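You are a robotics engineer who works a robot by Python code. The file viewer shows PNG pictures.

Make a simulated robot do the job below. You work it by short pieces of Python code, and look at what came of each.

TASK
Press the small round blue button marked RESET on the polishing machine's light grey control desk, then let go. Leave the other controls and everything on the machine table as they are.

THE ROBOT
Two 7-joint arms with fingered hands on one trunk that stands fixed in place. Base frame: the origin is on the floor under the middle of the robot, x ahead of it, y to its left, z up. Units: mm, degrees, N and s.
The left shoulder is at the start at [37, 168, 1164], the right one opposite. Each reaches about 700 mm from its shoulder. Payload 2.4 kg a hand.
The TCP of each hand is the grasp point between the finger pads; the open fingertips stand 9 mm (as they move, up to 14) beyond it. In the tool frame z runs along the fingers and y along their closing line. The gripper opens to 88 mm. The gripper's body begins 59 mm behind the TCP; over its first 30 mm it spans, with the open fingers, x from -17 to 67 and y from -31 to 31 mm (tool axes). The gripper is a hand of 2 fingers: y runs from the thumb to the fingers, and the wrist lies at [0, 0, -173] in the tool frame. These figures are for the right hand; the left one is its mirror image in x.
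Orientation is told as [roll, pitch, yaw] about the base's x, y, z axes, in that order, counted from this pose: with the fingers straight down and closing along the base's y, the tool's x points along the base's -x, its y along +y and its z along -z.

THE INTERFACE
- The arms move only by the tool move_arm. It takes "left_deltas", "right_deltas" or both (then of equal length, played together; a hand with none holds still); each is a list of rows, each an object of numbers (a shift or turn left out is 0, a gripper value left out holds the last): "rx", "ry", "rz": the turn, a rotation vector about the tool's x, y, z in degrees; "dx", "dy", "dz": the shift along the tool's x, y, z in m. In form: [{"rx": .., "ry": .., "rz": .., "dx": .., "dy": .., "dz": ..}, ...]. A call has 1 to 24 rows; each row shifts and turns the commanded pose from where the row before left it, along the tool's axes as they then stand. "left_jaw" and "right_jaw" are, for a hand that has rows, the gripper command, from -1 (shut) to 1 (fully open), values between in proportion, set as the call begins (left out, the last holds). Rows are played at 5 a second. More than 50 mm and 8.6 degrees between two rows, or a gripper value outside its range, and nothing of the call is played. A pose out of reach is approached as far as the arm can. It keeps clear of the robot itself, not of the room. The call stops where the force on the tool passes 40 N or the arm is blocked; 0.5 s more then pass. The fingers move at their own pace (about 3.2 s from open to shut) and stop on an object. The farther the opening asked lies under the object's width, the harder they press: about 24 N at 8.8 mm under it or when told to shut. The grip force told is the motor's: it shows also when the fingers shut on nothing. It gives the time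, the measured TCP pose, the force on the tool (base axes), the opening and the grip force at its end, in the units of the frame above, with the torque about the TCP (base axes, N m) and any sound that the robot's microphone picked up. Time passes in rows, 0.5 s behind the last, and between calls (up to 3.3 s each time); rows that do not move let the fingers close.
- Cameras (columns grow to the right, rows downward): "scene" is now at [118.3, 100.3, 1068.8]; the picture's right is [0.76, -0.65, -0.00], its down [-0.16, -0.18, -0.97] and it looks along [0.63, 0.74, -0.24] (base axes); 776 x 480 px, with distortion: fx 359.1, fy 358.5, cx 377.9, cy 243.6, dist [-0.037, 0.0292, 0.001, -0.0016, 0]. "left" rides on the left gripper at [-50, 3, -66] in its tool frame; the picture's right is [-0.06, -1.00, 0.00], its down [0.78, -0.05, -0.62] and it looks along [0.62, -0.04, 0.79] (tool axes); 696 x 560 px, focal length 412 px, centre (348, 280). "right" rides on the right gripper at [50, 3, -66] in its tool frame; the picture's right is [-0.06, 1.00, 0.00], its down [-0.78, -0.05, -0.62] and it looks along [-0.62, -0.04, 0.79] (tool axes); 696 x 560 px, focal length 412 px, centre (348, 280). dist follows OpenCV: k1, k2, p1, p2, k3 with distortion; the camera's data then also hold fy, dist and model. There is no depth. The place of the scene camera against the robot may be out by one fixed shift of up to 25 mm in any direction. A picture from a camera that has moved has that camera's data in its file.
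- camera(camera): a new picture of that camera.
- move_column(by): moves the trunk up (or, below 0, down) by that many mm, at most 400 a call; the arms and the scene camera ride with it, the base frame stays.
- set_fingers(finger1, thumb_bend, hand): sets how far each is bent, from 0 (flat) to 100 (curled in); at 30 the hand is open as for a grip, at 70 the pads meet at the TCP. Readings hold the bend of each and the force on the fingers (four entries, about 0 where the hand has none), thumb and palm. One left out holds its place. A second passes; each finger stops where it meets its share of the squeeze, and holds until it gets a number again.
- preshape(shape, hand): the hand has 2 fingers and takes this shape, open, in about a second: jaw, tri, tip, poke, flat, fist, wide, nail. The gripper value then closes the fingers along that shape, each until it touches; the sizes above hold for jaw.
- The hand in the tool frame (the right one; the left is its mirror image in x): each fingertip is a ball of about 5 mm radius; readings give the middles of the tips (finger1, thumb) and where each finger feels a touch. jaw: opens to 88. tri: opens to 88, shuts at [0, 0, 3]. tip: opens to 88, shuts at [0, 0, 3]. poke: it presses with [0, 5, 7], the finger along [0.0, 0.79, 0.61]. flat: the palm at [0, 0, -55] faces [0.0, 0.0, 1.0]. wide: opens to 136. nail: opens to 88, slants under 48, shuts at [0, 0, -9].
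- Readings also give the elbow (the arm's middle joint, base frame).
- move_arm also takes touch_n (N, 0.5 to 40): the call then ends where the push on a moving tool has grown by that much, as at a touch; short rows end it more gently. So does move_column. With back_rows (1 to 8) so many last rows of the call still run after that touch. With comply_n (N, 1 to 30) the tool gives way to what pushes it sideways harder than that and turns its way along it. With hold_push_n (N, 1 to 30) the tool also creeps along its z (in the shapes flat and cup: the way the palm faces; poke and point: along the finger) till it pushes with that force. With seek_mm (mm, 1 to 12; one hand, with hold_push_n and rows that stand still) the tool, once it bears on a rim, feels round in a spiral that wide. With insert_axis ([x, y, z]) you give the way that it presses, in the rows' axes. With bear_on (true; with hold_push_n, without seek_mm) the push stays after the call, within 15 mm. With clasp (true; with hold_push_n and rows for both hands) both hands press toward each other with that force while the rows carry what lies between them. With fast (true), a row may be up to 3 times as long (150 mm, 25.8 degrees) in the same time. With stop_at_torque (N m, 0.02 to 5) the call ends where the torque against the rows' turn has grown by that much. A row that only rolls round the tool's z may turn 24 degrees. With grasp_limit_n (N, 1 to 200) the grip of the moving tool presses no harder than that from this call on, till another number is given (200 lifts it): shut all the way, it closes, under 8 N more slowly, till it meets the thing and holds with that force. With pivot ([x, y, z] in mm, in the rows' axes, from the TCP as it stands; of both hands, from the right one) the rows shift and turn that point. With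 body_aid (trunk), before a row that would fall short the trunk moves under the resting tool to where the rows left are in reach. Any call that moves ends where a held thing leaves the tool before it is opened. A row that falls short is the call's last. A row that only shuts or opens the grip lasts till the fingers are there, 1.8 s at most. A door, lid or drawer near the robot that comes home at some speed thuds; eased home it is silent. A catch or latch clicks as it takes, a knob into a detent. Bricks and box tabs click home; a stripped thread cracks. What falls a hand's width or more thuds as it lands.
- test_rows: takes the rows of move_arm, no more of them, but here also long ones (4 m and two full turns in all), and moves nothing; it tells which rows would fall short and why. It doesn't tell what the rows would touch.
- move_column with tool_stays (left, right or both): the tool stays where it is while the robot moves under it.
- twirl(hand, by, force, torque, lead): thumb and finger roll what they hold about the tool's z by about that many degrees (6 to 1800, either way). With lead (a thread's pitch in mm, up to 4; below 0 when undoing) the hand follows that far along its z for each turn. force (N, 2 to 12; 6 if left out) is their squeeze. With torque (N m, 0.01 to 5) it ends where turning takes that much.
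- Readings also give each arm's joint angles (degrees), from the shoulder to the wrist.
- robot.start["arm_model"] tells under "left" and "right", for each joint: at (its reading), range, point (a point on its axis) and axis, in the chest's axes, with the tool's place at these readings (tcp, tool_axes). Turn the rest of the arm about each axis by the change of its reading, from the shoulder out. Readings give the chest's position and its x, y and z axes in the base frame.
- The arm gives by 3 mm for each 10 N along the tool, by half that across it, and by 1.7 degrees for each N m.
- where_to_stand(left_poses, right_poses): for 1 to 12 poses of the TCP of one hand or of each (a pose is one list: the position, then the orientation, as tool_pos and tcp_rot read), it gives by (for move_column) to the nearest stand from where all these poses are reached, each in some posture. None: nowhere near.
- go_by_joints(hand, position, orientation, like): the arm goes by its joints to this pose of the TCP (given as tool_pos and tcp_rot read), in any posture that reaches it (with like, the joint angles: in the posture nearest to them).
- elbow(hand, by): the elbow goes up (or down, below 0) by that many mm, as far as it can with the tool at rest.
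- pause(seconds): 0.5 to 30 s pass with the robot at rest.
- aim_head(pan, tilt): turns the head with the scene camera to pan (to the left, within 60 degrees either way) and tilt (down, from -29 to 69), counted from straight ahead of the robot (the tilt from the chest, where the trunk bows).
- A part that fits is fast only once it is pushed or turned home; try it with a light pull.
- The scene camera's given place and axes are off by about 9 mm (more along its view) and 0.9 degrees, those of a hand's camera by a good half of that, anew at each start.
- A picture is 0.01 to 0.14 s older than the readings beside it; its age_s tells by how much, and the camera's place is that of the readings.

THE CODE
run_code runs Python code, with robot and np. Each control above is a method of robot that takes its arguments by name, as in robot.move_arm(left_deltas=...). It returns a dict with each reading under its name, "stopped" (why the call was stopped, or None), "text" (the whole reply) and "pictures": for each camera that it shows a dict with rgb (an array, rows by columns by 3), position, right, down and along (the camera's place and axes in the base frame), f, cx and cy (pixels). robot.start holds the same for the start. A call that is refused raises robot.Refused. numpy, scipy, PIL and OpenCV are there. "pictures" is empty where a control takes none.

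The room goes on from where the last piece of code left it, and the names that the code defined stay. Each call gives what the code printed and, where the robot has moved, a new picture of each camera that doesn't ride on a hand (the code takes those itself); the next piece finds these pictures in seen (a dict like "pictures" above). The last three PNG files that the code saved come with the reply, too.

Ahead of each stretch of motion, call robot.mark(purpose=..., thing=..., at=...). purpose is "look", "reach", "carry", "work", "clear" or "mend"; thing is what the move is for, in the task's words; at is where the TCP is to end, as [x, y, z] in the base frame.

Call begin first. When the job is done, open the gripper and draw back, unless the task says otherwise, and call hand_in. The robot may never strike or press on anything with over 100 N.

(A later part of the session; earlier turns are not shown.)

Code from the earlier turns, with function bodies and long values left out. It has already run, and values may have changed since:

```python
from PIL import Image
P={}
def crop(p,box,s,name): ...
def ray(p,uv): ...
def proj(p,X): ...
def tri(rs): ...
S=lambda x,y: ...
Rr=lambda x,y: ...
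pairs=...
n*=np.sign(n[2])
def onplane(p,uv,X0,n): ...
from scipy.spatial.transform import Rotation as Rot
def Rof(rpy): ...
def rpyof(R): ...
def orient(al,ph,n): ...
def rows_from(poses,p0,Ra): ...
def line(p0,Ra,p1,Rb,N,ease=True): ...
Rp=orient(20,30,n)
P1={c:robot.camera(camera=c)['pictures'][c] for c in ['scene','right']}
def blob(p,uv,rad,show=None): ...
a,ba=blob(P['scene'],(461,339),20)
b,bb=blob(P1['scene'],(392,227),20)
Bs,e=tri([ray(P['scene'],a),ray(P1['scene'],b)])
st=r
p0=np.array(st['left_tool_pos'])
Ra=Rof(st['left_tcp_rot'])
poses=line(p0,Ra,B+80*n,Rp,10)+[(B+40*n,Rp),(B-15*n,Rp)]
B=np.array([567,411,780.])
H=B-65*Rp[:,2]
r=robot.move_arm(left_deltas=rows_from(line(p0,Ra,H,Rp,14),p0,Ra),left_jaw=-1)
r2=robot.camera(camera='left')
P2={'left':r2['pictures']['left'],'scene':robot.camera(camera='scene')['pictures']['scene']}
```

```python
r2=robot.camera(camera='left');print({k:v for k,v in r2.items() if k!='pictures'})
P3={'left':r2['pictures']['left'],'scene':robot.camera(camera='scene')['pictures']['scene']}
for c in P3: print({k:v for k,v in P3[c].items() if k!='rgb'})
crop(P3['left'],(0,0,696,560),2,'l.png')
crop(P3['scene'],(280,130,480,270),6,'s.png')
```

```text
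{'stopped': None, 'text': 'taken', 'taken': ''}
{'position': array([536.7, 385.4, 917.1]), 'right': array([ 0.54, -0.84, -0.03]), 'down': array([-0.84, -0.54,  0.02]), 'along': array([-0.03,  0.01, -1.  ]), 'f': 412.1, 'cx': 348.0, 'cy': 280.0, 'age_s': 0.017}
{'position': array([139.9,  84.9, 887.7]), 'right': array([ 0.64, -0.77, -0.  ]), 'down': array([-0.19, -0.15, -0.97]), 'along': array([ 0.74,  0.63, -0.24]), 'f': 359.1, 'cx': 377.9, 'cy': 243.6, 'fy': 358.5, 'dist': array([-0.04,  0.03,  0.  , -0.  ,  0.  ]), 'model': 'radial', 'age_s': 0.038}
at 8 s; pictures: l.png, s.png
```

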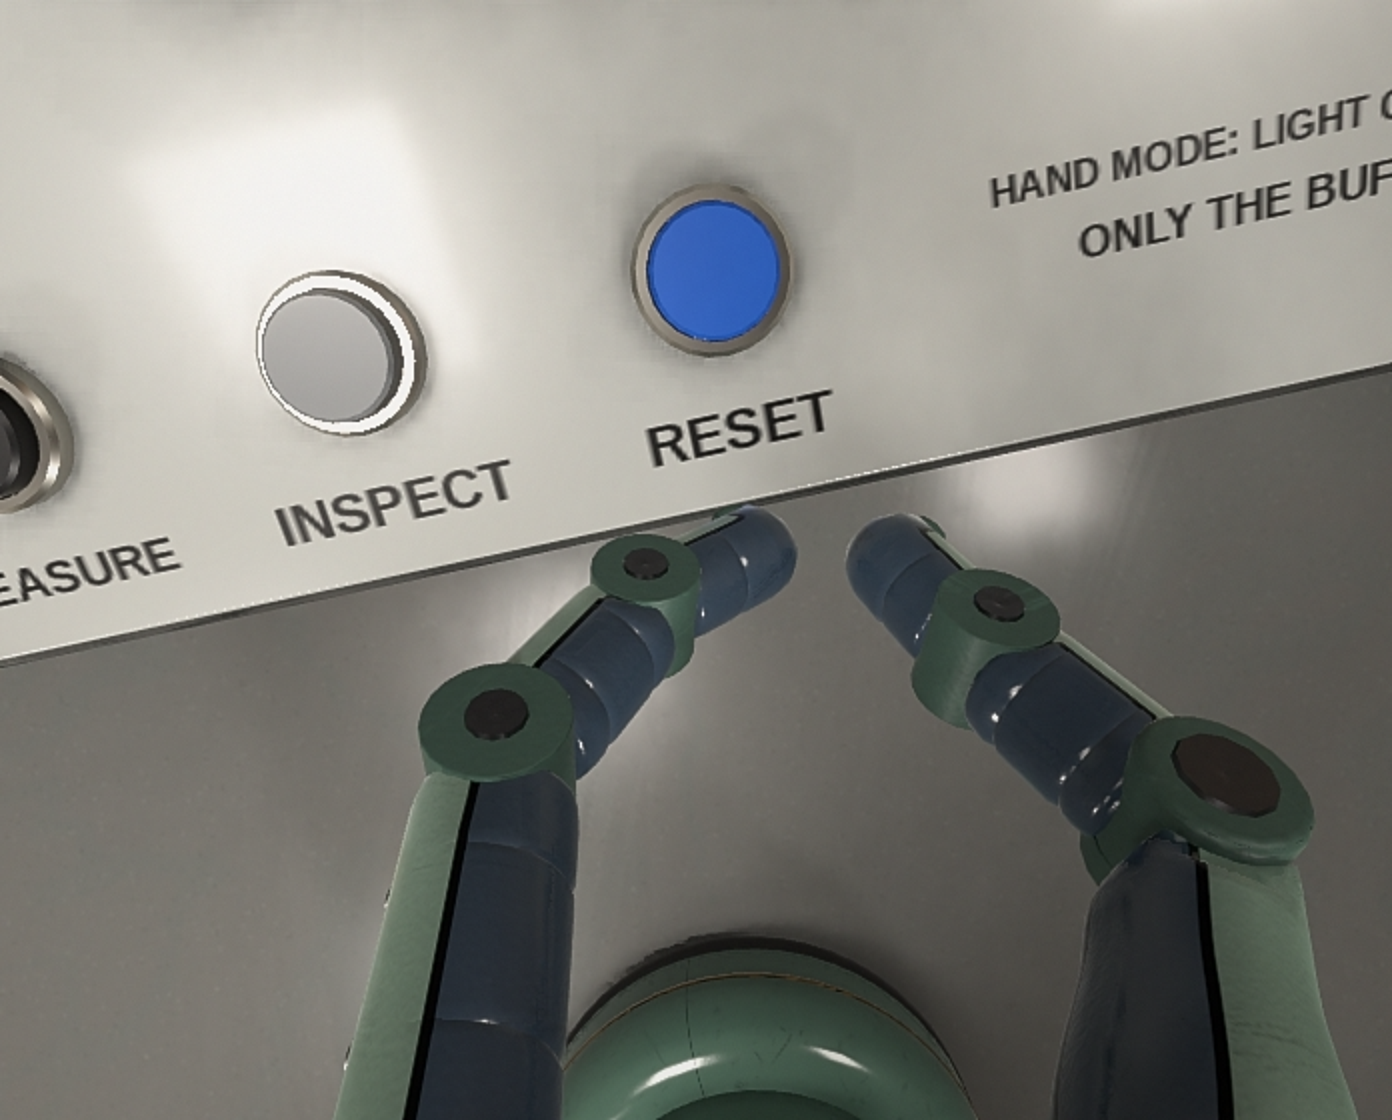

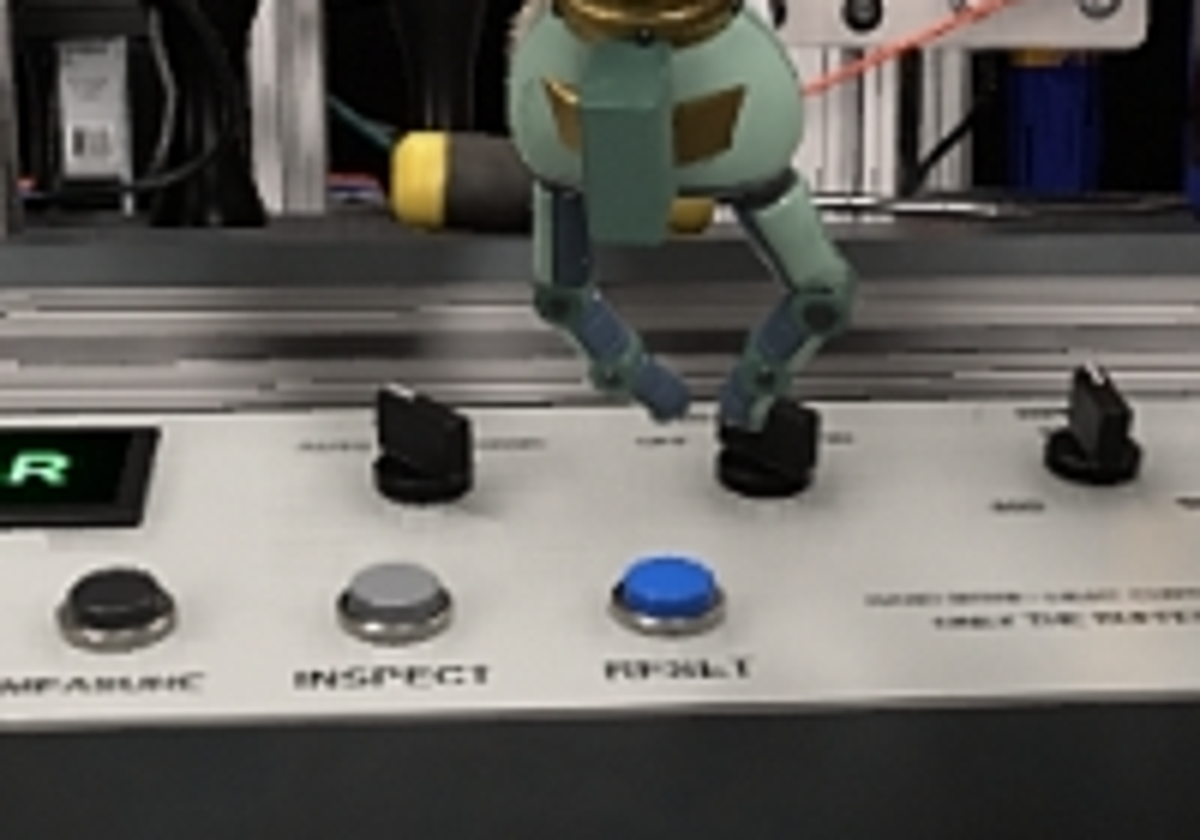

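```python
print(robot.test_rows(left_deltas=[dict(dz=0.0)])['text'])
P4={c:robot.camera(camera=c)['pictures'][c] for c in ['scene','left']}
def tiles(specs,s,name):
    ims=[np.array(Image.fromarray(p['rgb']).crop(b).resize(((b[2]-b[0])*s,(b[3]-b[1])*s),Image.BICUBIC)) for p,b in specs]
    im=np.hstack(ims).astype(float)/255
    Image.fromarray((im**0.65*255).astype(np.uint8)).save(name)
tiles([(P['left'],(100,220,200,320)),(P['left'],(550,240,650,340)),(P4['left'],(340,230,480,330))],5,'t1.png')
tiles([(P['scene'],(295,150,335,190)),(P['scene'],(375,150,415,190)),(P1['scene'],(190,150,230,190)),(P1['scene'],(270,150,310,190))],10,'t2.png')
tiles([(P4['scene'],(350,170,440,255))],12,'t3.png')
```

```text
every row is in reach
left fingertips at the last pose, as now bent (base frame): [[535.0, 390.0, 831.0], [543.0, 376.0, 831.0]]
at 8 s; pictures: scene, t1.png, t2.png, t3.png
```

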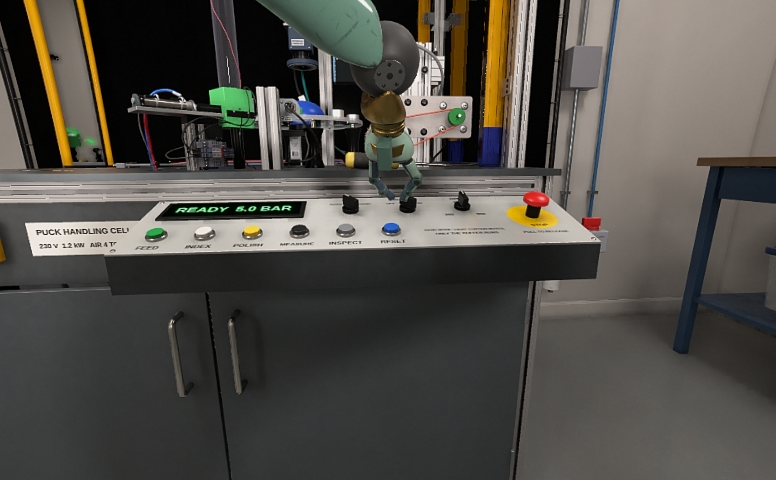

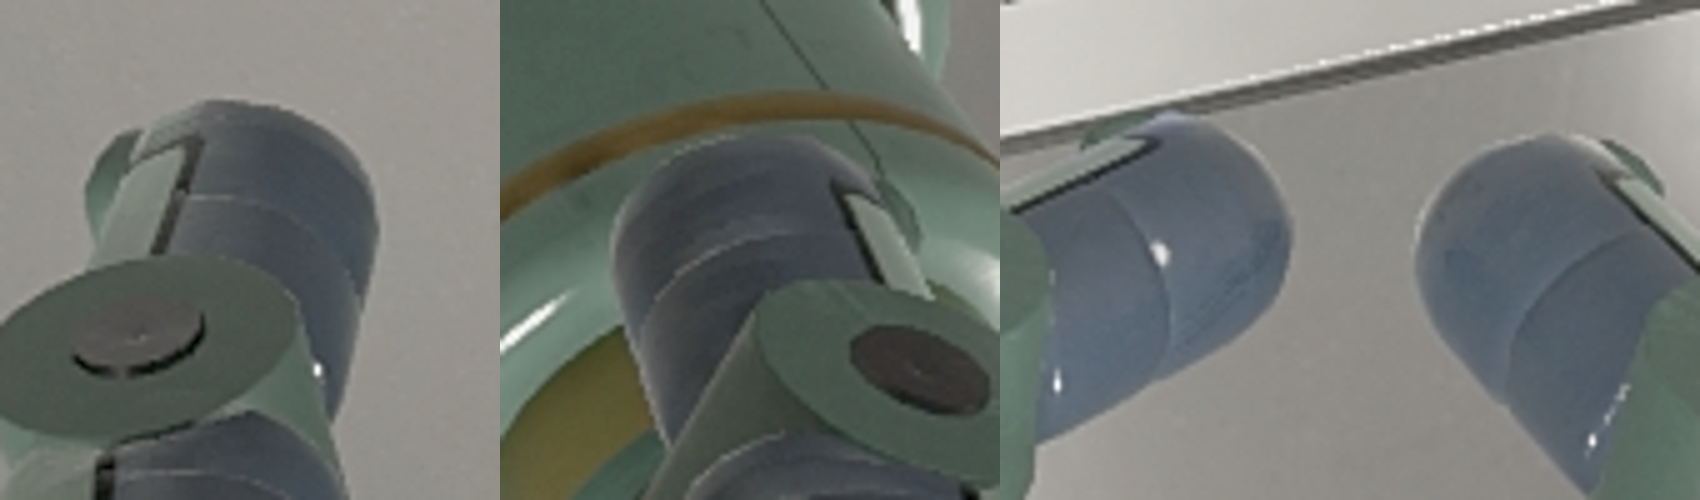

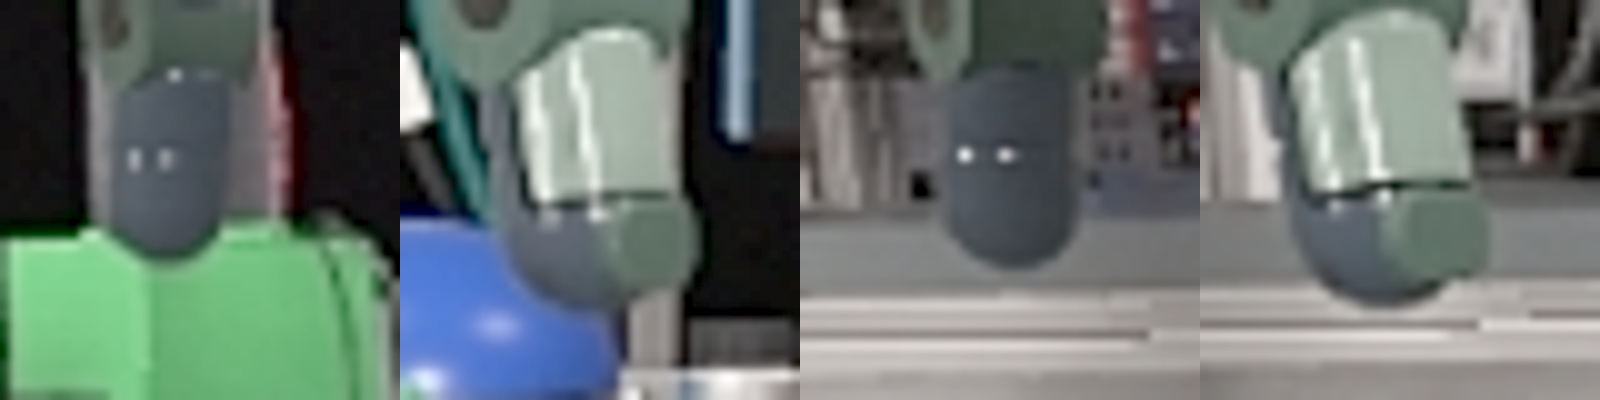

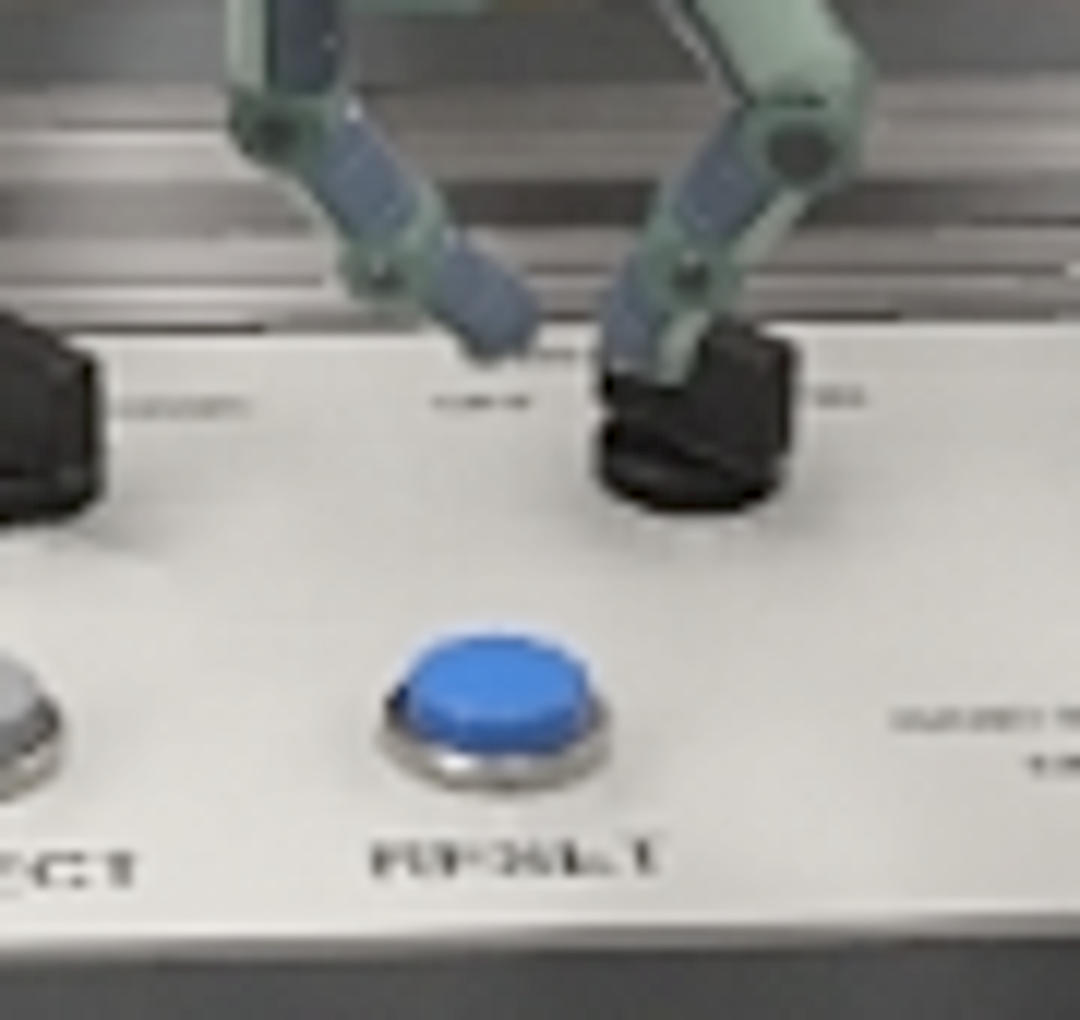

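```python
from scipy.optimize import least_squares
def camR(p): 
    M=np.array([p['right'],p['down'],p['along']]).T
    U,_,Vt=np.linalg.svd(M);return U@Vt
# tool pose from the left camera's data
s0=robot.start;pT0=np.array(s0['left_tool_pos']);RT0=Rof(s0['left_tcp_rot'])
Rc=RT0.T@camR(P['left']);tc=RT0.T@(P['left']['position']-pT0);print(tc,Rc.T)
pT2=np.array(r['left_tool_pos']);RT2=Rof(r['left_tcp_rot'])
print(RT2.T@(P2['left']['position']-pT2),RT2.T@(P4['left']['position']-pT2),(RT2.T@camR(P4['left'])).T, H, rpyof(Rp))
tips0=[pT0+RT0@np.array(t) for t in s0['left_fingertips']]
tips1=[p0+Ra@np.array(t) for t in st['left_fingertips']]
tips4=[np.array([535,390,831.]),np.array([543,376,831.])]
print([RT2.T@(t-pT2) for t in tips4])
h=lambda x,y:(x-.5,y-.5)
known=[('scene',P['scene'],tips0[0],h(311.6,170.5),1),('scene',P['scene'],tips0[1],h(393.7,172.7),1.5),
('scene',P1['scene'],tips1[0],h(211.2,170.3),1),('scene',P1['scene'],tips1[1],h(288,172),1.5),
('scene',P4['scene'],tips4[0],h(350+495/12,170+315/12),.7),('scene',P4['scene'],tips4[1],h(350+645/12,170+328/12),.7),
('left',P['left'],tips0[0],h(149,264),5),('left',P['left'],tips0[1],h(600,290.5),5),
('left',P4['left'],tips4[0],h(374.5,277),3),('left',P4['left'],tips4[1],h(447.5,281),3)]
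L=lambda x,y:(x/2-.5,y/2-.5); T3=lambda x,y:(350+x/12-.5,170+y/12-.5); S3=lambda x,y:(280+x/6-.5,130+y/6-.5); S0=lambda x,y:(200+x/3-.5,260+y/3-.5)
feat={'btn':[('scene',P['scene'],S(131,352),.5),('scene',P4['scene'],T3(498,680),.5),('left',P4['left'],L(713.5,270),1)],
'insp':[('scene',P['scene'],S0(657,235),.7),('scene',P4['scene'],S3(394,584),.5),('left',P4['left'],L(325,357),1)],
'lab':[('scene',P['scene'],S(142,462),.7),('scene',P4['scene'],T3(518,862),.7),('left',P4['left'],L(742,428),2)],
'H':[('scene',P['scene'],S(323,376),1),('right',P['right'],Rr(910,453),1),('scene',P4['scene'],T3(893,718),1),('left',P4['left'],L(992,193),2)],
'O':[('scene',P['scene'],S(390,411),1),('right',P['right'],Rr(833,459),1),('scene',P4['scene'],S3(932,626),1),('left',P4['left'],L(1080,245),2)]}
for k in ['corner','screw','low','STOP','Pull','E']: feat[k]=[('scene',P['scene'],pairs[k][0],1),('right',P['right'],pairs[k][1],1)]
ci={'scene':0,'left':1,'right':2}
def fix(c,p,x):
    q=dict(p);M=camR(p);d=x[6*ci[c]:6*ci[c]+6]
    q['position']=p['position']+M@d[:3]+(x[18:21] if c=='scene' else 0)
    M=M@Rot.from_rotvec(d[3:],degrees=True).as_matrix();q['right'],q['down'],q['along']=M.T;return q
def solve():
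    keys=list(feat)
    def res(x):
        e=list(x[:21]/np.array([5,5,8,.6,.6,.6,4,4,5,.4,.4,.4,4,4,5,.4,.4,.4,10,10,10]))
        for c,p,Xk,uv,s in known: e+=list((proj(fix(c,p,x),Xk)-uv)/s)
        for i,k in enumerate(keys):
            for c,p,uv,s in feat[k]: e+=list((proj(fix(c,p,x),x[21+3*i:24+3*i])-uv)/s)
        return np.array(e)
    x0=np.r_[np.zeros(21),np.concatenate([tri([ray(p,uv) for c,p,uv,s in feat[k]])[0] for k in keys])]
    so=least_squares(res,x0,loss='soft_l1');x=so.x
    sd=np.sqrt(np.diag(np.linalg.inv(so.jac.T@so.jac)))
    print(x[:21]);print(res(x)[21:]);F={k:x[21+3*i:24+3*i] for i,k in enumerate(keys)};print(F,sd[21:24]);return x,F
x,F=solve()
pl=np.array([F[k] for k in ['lab','H','O','corner','screw','STOP','Pull','E']]);nn=np.linalg.svd(pl-pl.mean(0))[2][2];nn*=np.sign(nn[2]);print(nn,n,(F['btn']-F['lab'])@nn)
q=fix('left',P4['left'],x);print('diam',np.linalg.norm(onplane(q,L(647,270),F['btn'],n)-onplane(q,L(781,270),F['btn'],n)))
```

```text
[-49.78   3.18 -63.99] [[-0.06 -1.    0.  ]
 [ 0.78 -0.05 -0.62]
 [ 0.62 -0.04  0.79]]
[-51.97   2.31 -66.54] [-52.12   2.16 -66.31] [[-0.06 -1.    0.  ]
 [ 0.78 -0.05 -0.62]
 [ 0.62 -0.04  0.79]] [534.74 388.58 831.78] [  4.54 -36.95  27.27]
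[array([-0.63,  1.6 ,  2.87]), array([ -1.27, -14.49,   2.09])]
[ 0.58 -0.01 13.62  0.31 -0.59  0.1  -7.66 -1.48 -3.98  0.04  0.01 -0.18
  3.23  1.68 -1.11 -0.18  0.32  0.   10.49 -2.42 -2.61]
[-0.05 -1.67  0.1  -1.08  0.28  1.8   0.46  1.63 -0.49  0.35 -1.15 -0.93
  0.74  0.63  3.08  0.28 -0.63 -0.23 -0.28 -0.28  0.12  0.65  0.1  -0.45
 -0.13 -0.07 -0.04 -0.97  0.01  0.38  0.03  0.07 -0.23  0.24  0.38 -0.21
 -0.13 -0.04 -0.39  0.06 -0.01  0.42  0.15  0.08 -0.02  0.13 -0.43  0.38
 -0.01 -0.39  0.61 -0.5   0.02 -0.18  0.13  0.19  0.27  0.11  0.22  0.34
  0.46  0.18 -0.11 -0.16 -0.25 -0.1  -0.12 -0.18 -0.17 -0.08 -0.01 -0.02
 -0.02 -0.01 -0.   -0.01 -0.01 -0.  ]
{'btn': array([572.82, 418.95, 781.3 ]), 'insp': array([524.87, 467.39, 781.  ]), 'lab': array([555.4 , 401.53, 763.68]), 'H': array([612.13, 386.08, 774.05]), 'O': array([615.03, 367.6 , 769.96]), 'corner': array([760.6 , 172.48, 761.87]), 'screw': array([760.8 , 182.71, 764.75]), 'low': array([761.22, 172.61, 705.59]), 'STOP': array([748.95, 258.77, 778.97]), 'Pull': array([710.33, 270.16, 771.2 ]), 'E': array([752.43, 216.  , 776.  ])} [0.82 0.73 1.26]
[-0.25 -0.22  0.94] [-0.22 -0.2   0.95] 8.577244890816598
diam 22.64311105001659
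at 8 s; pictures: none, as the robot has not moved
```

```python
B=F['btn'].copy()
n=n+nn;n/=np.linalg.norm(n)
Rp2=Rp
tipm=np.array([0,-4.5,3.])
G=B+17*n-Rp2@tipm
rows=rows_from(line(H,Rp,G,Rp2,6),H,Rp)
t=robot.test_rows(left_deltas=rows+rows_from([(G-25*n,Rp2)],G,Rp2))['text'];print(t)
if t.startswith('every'):
    robot.mark(purpose="reach",thing="blue RESET button",at=[float(v) for v in G])
    r5=robot.move_arm(left_deltas=rows);print(r5['text'],G)
    P5={c:robot.camera(camera=c)['pictures'][c] for c in ['scene','left']}
    crop(P5['left'],(0,0,696,560),2,'l.png')
    tiles([(P5['scene'],(350,170,440,255))],12,'t3.png')
```

```text
every row is in reach
left fingertips at the last pose, as now bent (base frame): [[572.0, 426.0, 776.0], [579.0, 411.0, 776.0]]
time_s: 10.2
left_tool_pos: [565.5, 416.7, 803.6]
left_tcp_rot: [4.5, -37.1, 26.9]
left_wrist_force: [0.2, 0.7, -0.6]
left_wrist_torque: [-0.04, -0.06, -0.01]
left_gripper_width: 0.1
left_gripper_force: 2.9
left_shape: jaw
left_bend: [72.0, 69.0]
left_finger forces: [0.0, 0.0, 0.0, 0.0, 0.0, 0.0]
left_fingertips: [[0.0, 1.6, 3.0], [-0.4, -6.5, 1.9]]
left_joint angles: [-52.3, 133.3, 28.6, 71.6, 84.7, -37.5, 151.0]
left_elbow: [248.2, 359.6, 1052.5]
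right_tool_pos: [356.4, 17.4, 914.6]
right_tcp_rot: [-0.2, 0.1, 0.0]
right_wrist_force: [0.2, 0.4, 0.0]
right_wrist_torque: [0.0, -0.01, -0.03]
right_gripper_width: 88.2
right_gripper_force: 0.1
right_shape: jaw
right_bend: [30.0, 30.0]
right_finger forces: [0.1, 0.0, 0.1, 0.1, 0.0, 0.0]
right_fingertips: [[-0.2, 48.9, 3.9], [-0.2, -50.2, 3.6]]
right_joint angles: [97.6, 13.8, -63.9, 105.1, 94.4, -115.4, 1.6]
right_elbow: [334.0, -209.5, 983.2]
left joints allow a turn about the tool's z of: [320.0, -20.0]
trunk travel left (down, up): [-214.0, 636.0]
chest position: [48.5, 1.1, 983.1]
chest axes: [[0.9839, -0.0002, -0.1787], [0.0, 1.0, -0.0013], [0.1787, 0.0013, 0.9839]]
head pan, tilt: [40.1, 13.7] [565.11 418.25 800.12]
at 10 s; pictures: scene, l.png, t3.png
```

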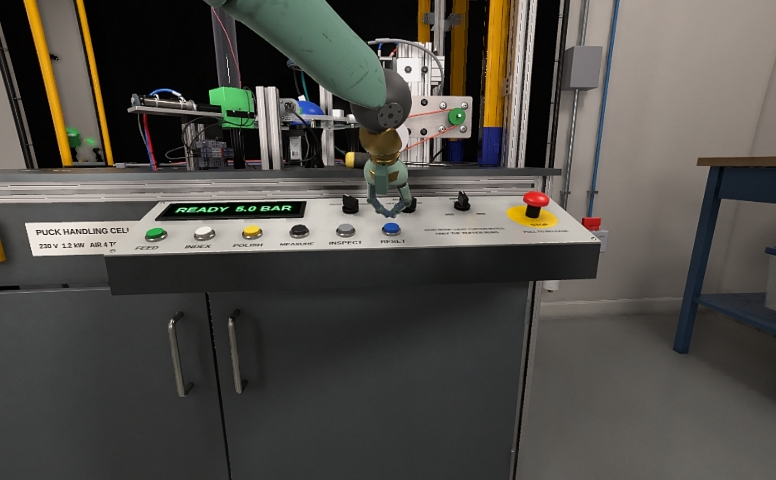

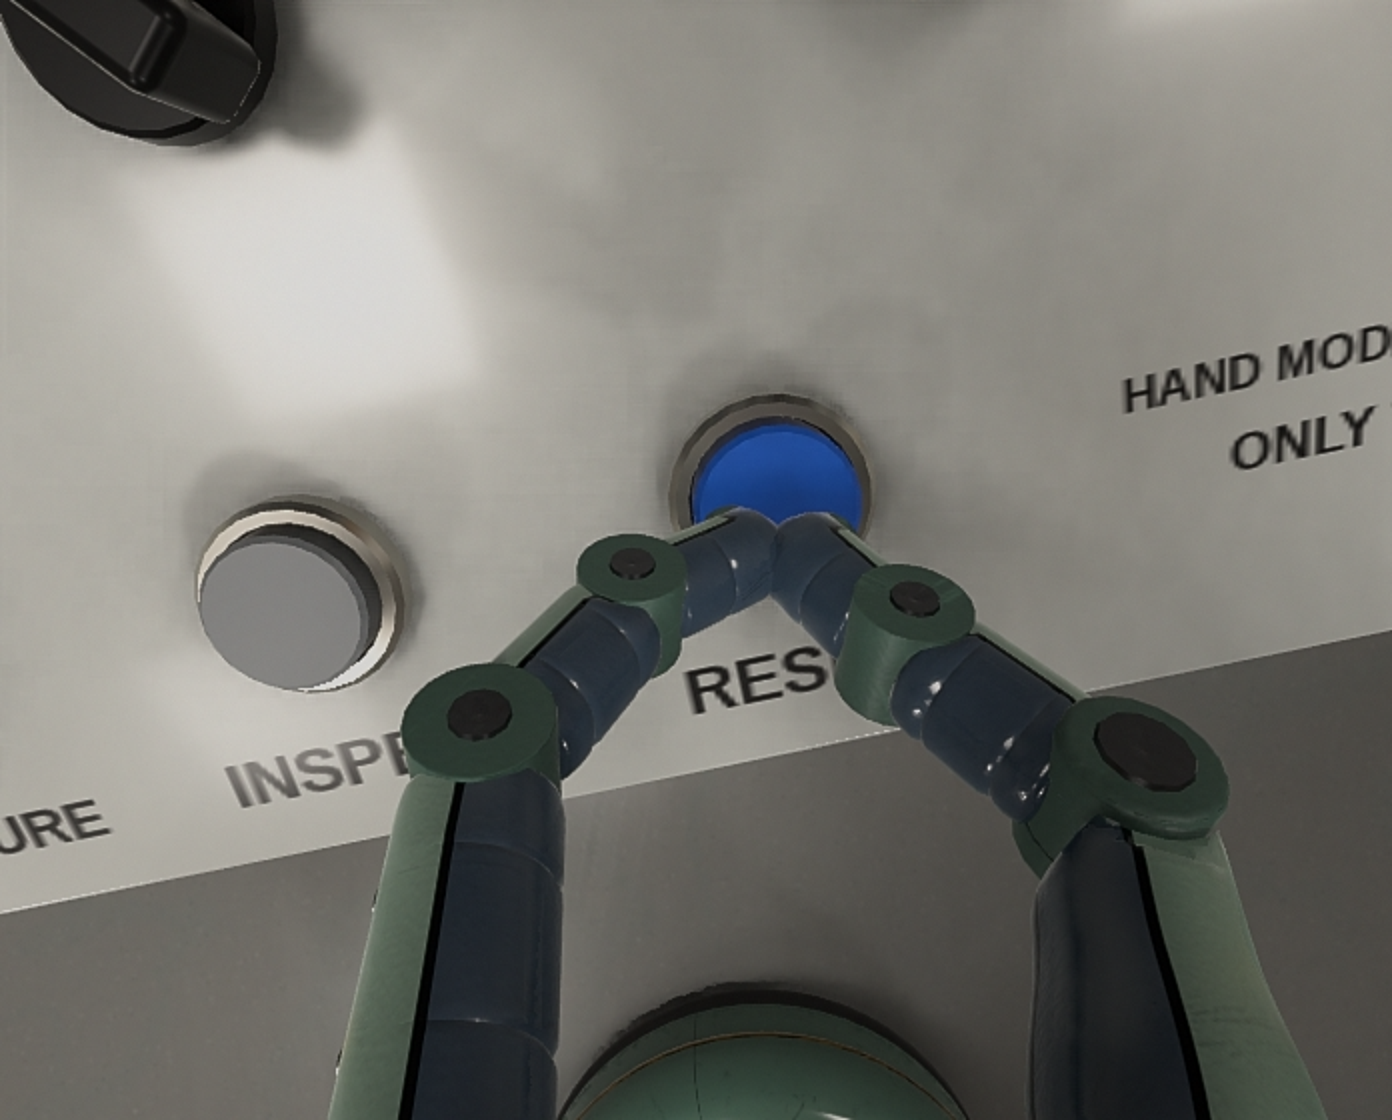

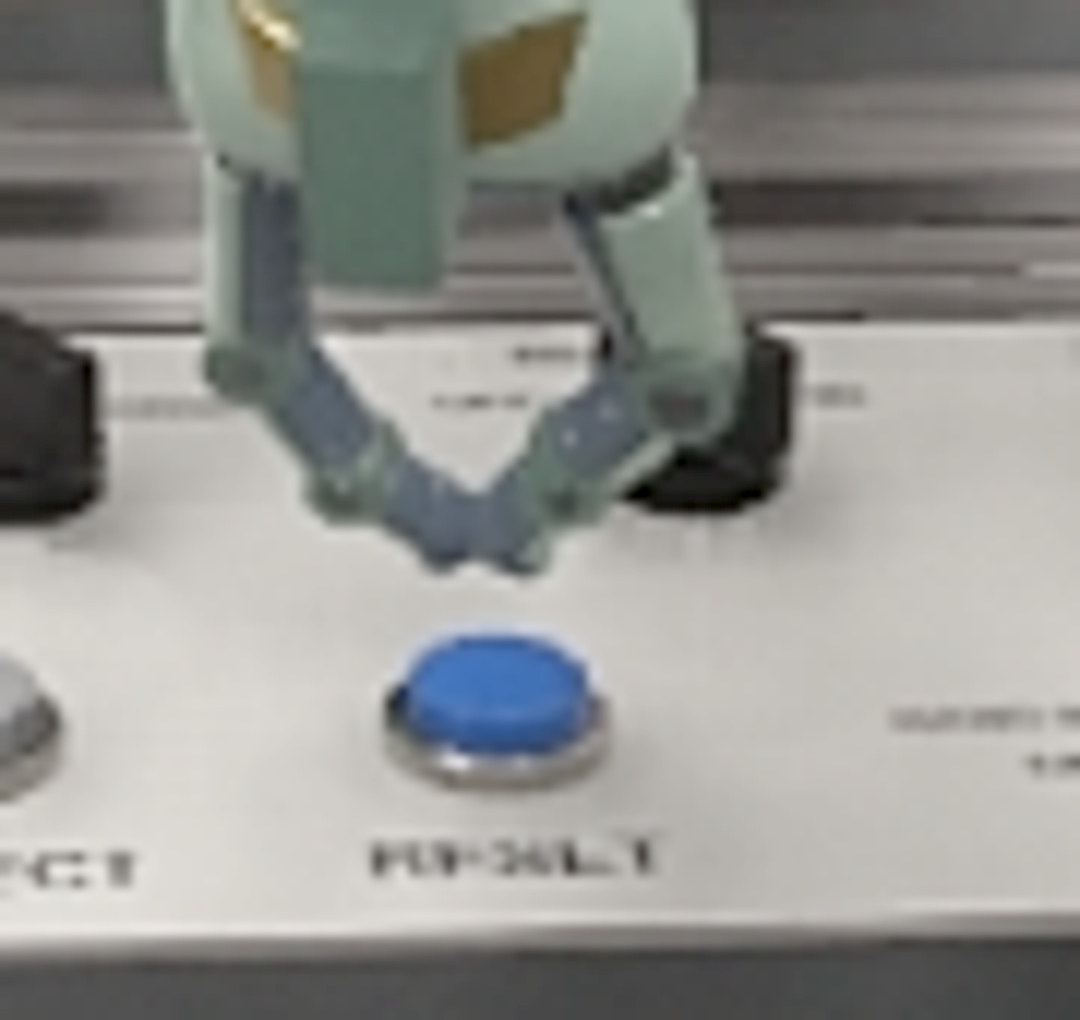

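```python
P6={c:robot.camera(camera=c)['pictures'][c] for c in ['scene','left']}
print(robot.test_rows(left_deltas=[dict(dz=0.0)])['text'])
print(P5['left']['position'],P6['left']['position'])
feat['btn'].append(('left',P5['left'],L(779,503),2))
feat['insp'].append(('left',P5['left'],L(281,618),1.5))
feat['H'].append(('left',P5['left'],L(1125,397),2))
feat['O'].append(('left',P5['left'],L(1232,456),2))
x,F=solve()
ql=fix('left',P5['left'],x);qs=fix('scene',P5['scene'],x)
Tm,e=tri([ray(ql,L(775,557)),ray(qs,T3(482,528))]);print('tipmid',Tm,e)
Bm,e=tri([ray(ql,L(779,503)),ray(qs,T3(498,680))]);print('btn',Bm,e)
pT=np.array(r5['left_tool_pos']);RT=Rof(r5['left_tcp_rot']);Tk=pT+RT@np.mean(r5['left_fingertips'],0);print('kin',Tk)
yv=Rp[:,1];fv=np.cross(yv,n)
for d in (Bm-Tm,F['btn']-Tk,F['btn']-Tm): print(d@fv,d@yv,d@n)
print(tri([ray(ql,L(779,503)),ray(fix('left',P4['left'],x),L(713.5,270))]))
crop(P6['left'],(280,170,500,370),5,'l.png')
tiles([(P6['scene'],(350,170,440,255))],12,'t3.png')
```

```text
every row is in reach
left fingertips at the last pose, as now bent (base frame): [[565.0, 421.0, 801.0], [568.0, 413.0, 801.0]]
[566.9 416.2 886.5] [566.9 416.2 886.5]
[ 0.81  0.02 13.15  0.31 -0.64  0.14 -7.49 -0.97 -4.24  0.31 -0.05 -0.65
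  3.27  1.83 -1.04 -0.19  0.33  0.01 10.84 -1.97 -2.71]
[-0.09 -1.65  0.03 -1.12  0.37  1.91  0.47  1.66 -0.25  0.29 -0.9  -1.01
  0.84  0.23  2.88  0.64 -0.74 -0.28 -0.47 -0.14  0.15  0.61  0.04 -0.07
 -0.21 -0.64  0.14  0.98 -0.14 -1.2  -0.33 -0.04 -0.34  0.36  0.83 -0.33
 -0.09  0.14  0.43 -0.13 -0.25 -0.01 -0.35  0.03 -0.    0.39  0.17  0.41
 -0.38 -0.19  0.26  0.24 -0.31  0.29 -0.01 -0.35  0.68 -0.28 -0.3  -0.32
  0.18  0.11  0.13  0.2   0.27  0.11  0.23  0.34  0.46  0.18 -0.11 -0.15
 -0.24 -0.1  -0.12 -0.18 -0.18 -0.08 -0.02 -0.03 -0.03 -0.01 -0.01 -0.01
 -0.01 -0.01]
{'btn': array([573.2 , 419.68, 780.81]), 'insp': array([524.27, 467.53, 781.39]), 'lab': array([555.56, 401.97, 763.44]), 'H': array([613.18, 387.12, 773.15]), 'O': array([616.04, 368.46, 769.22]), 'corner': array([762.85, 173.2 , 760.3 ]), 'screw': array([763.03, 183.47, 763.2 ]), 'low': array([763.52, 173.37, 703.75]), 'STOP': array([751.01, 259.79, 777.59]), 'Pull': array([712.13, 271.16, 769.87]), 'E': array([754.56, 216.86, 774.55])} [0.69 0.64 1.16]
tipmid [566.85 417.46 800.7 ] [np.float64(0.30311359880704863), np.float64(0.3031135988071148)]
btn [573.64 420.   780.51] [np.float64(0.025773129480028092), np.float64(0.0257731294798323)]
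kin [568.08 415.48 801.62]
0.6324159051423689 -2.4691285372495106 -21.29196503651907
-0.18329073851302735 -0.24312705802191859 -21.833301303541067
0.21327803016840427 -2.506966916847904 -20.837403778960304
(array([573.8 , 419.98, 778.26]), [np.float64(0.03110191936873938), np.float64(0.03110191936878776)])
at 10 s; pictures: scene, l.png, t3.png
```

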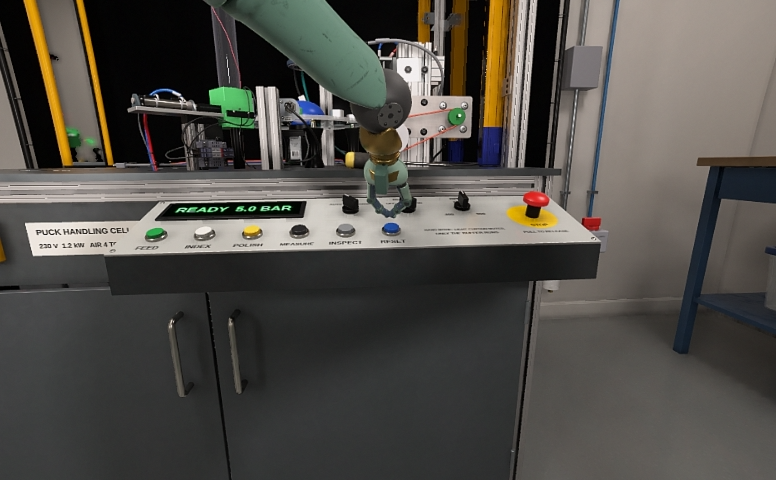

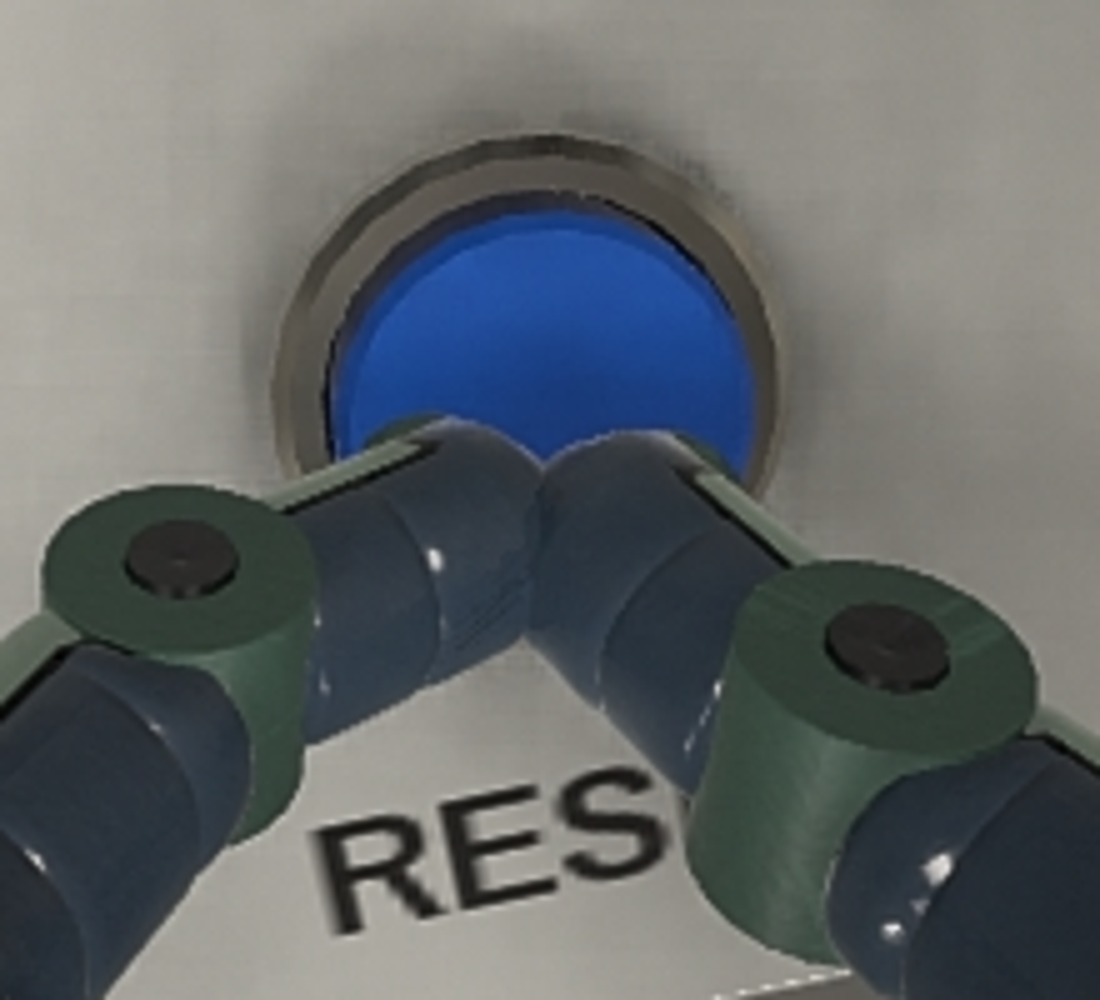

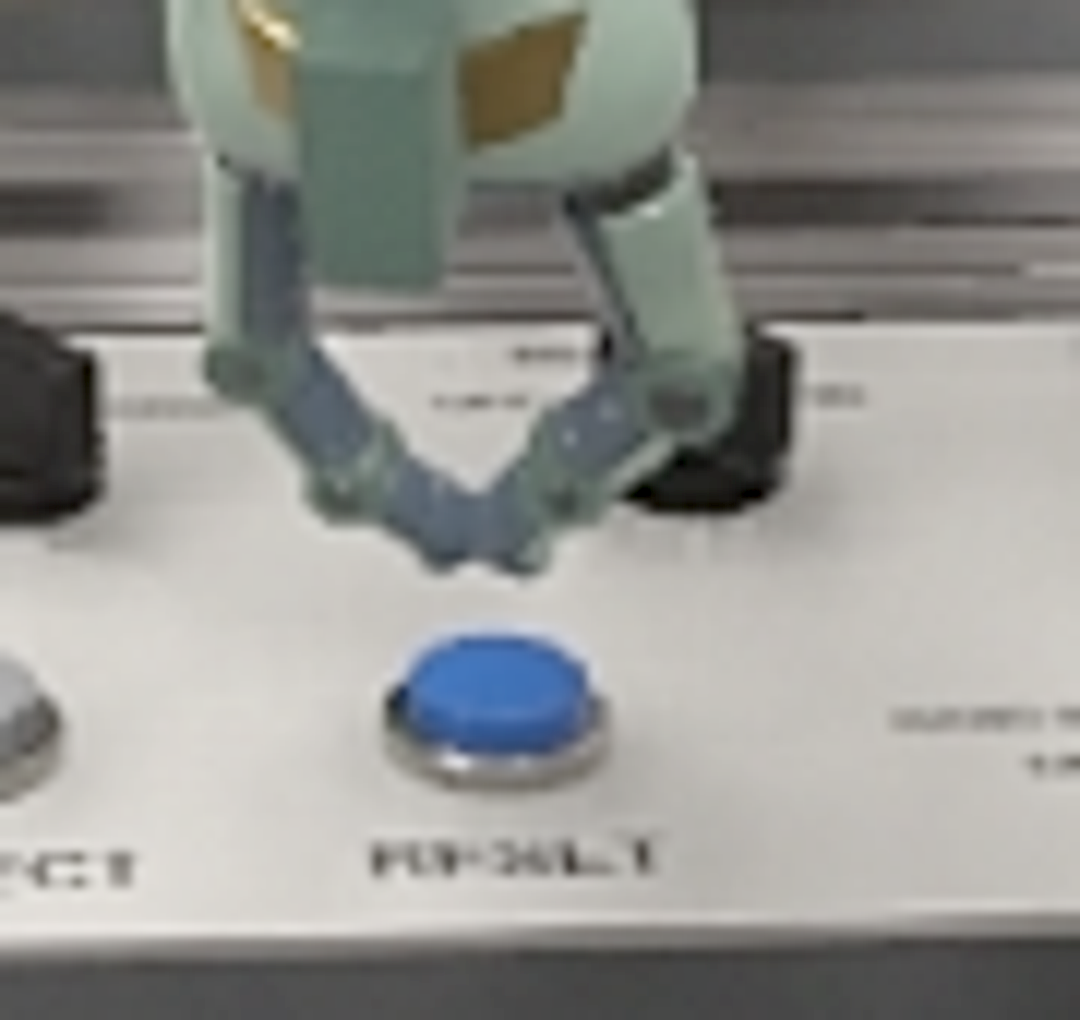

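```python
steps=[4,4,4,2.5]+[1.3]*12
cum=np.cumsum(steps)
poses=[(G-n*c-2.0*yv*min(1,c/12),Rp) for c in cum]
robot.mark(purpose="work",thing="blue RESET button",at=[float(v) for v in pT-20*n-2*yv])
r7=robot.move_arm(left_deltas=rows_from(poses,G,Rp),touch_n=10);print(r7['text'])
d=np.array(r7['left_tool_pos'])-pT;print(r7['stopped'],d@fv,d@yv,d@n,np.array(r7['left_wrist_force'])@n)
P7={c:robot.camera(camera=c)['pictures'][c] for c in ['scene','left']}
crop(P7['left'],(280,170,500,370),5,'l.png')
tiles([(P7['scene'],(350,170,440,255))],12,'t3.png')
```

```text
time_s: 13.1
left_tool_pos: [569.0, 418.5, 787.0]
left_tcp_rot: [4.6, -37.0, 27.6]
left_wrist_force: [-3.0, -0.8, 4.8]
left_wrist_torque: [-0.01, 0.01, -0.04]
left_gripper_width: 1.2
left_gripper_force: 2.8
left_shape: jaw
left_bend: [72.0, 67.0]
left_finger forces: [7.1, 0.1, 0.0, 0.0, 0.0, 0.0]
left_fingertips: [[-0.4, 1.0, 2.8], [0.2, -6.8, 1.1]]
left_touch: [[1.6, 0.6, 6.0], -]
left_joint angles: [-56.3, 134.7, 29.3, 68.3, 85.3, -35.7, 151.4]
left_elbow: [255.9, 351.0, 1040.4]
right_tool_pos: [356.3, 17.3, 914.6]
right_tcp_rot: [-0.2, 0.1, 0.0]
right_wrist_force: [0.7, 1.1, 0.0]
right_wrist_torque: [-0.01, -0.01, 0.01]
right_gripper_width: 88.2
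right_gripper_force: 0.0
right_shape: jaw
right_bend: [30.0, 30.0]
right_finger forces: [0.0, 0.1, 0.0, 0.0, 0.1, 0.0]
right_fingertips: [[-0.2, 48.9, 3.9], [-0.2, -50.2, 3.6]]
right_joint angles: [97.6, 13.7, -63.9, 104.9, 94.4, -115.3, 1.4]
right_elbow: [334.0, -209.5, 983.2]
left joints allow a turn about the tool's z of: [320.0, -20.0]
trunk travel left (down, up): [-213.0, 637.0]
chest position: [48.3, -0.0, 984.0]
chest axes: [[0.984, 0.0, -0.1779], [-0.0001, 1.0, -0.0008], [0.1779, 0.0008, 0.984]]
head pan, tilt: [40.1, 13.7]
heard: click
stopped in row 12 (left hand): the force on the tool changed by as much as was asked; the commanded pose now lies on the row's line, as far along as the tool got
stopped in row 12 (left hand): the force on the tool changed by as much as was asked; the commanded pose now lies on the row's line, as far along as the tool got -1.3448002447925678 -1.241451807719065 -16.957488164747378 5.427409289778895
at 13 s; pictures: scene, l.png, t3.png
```

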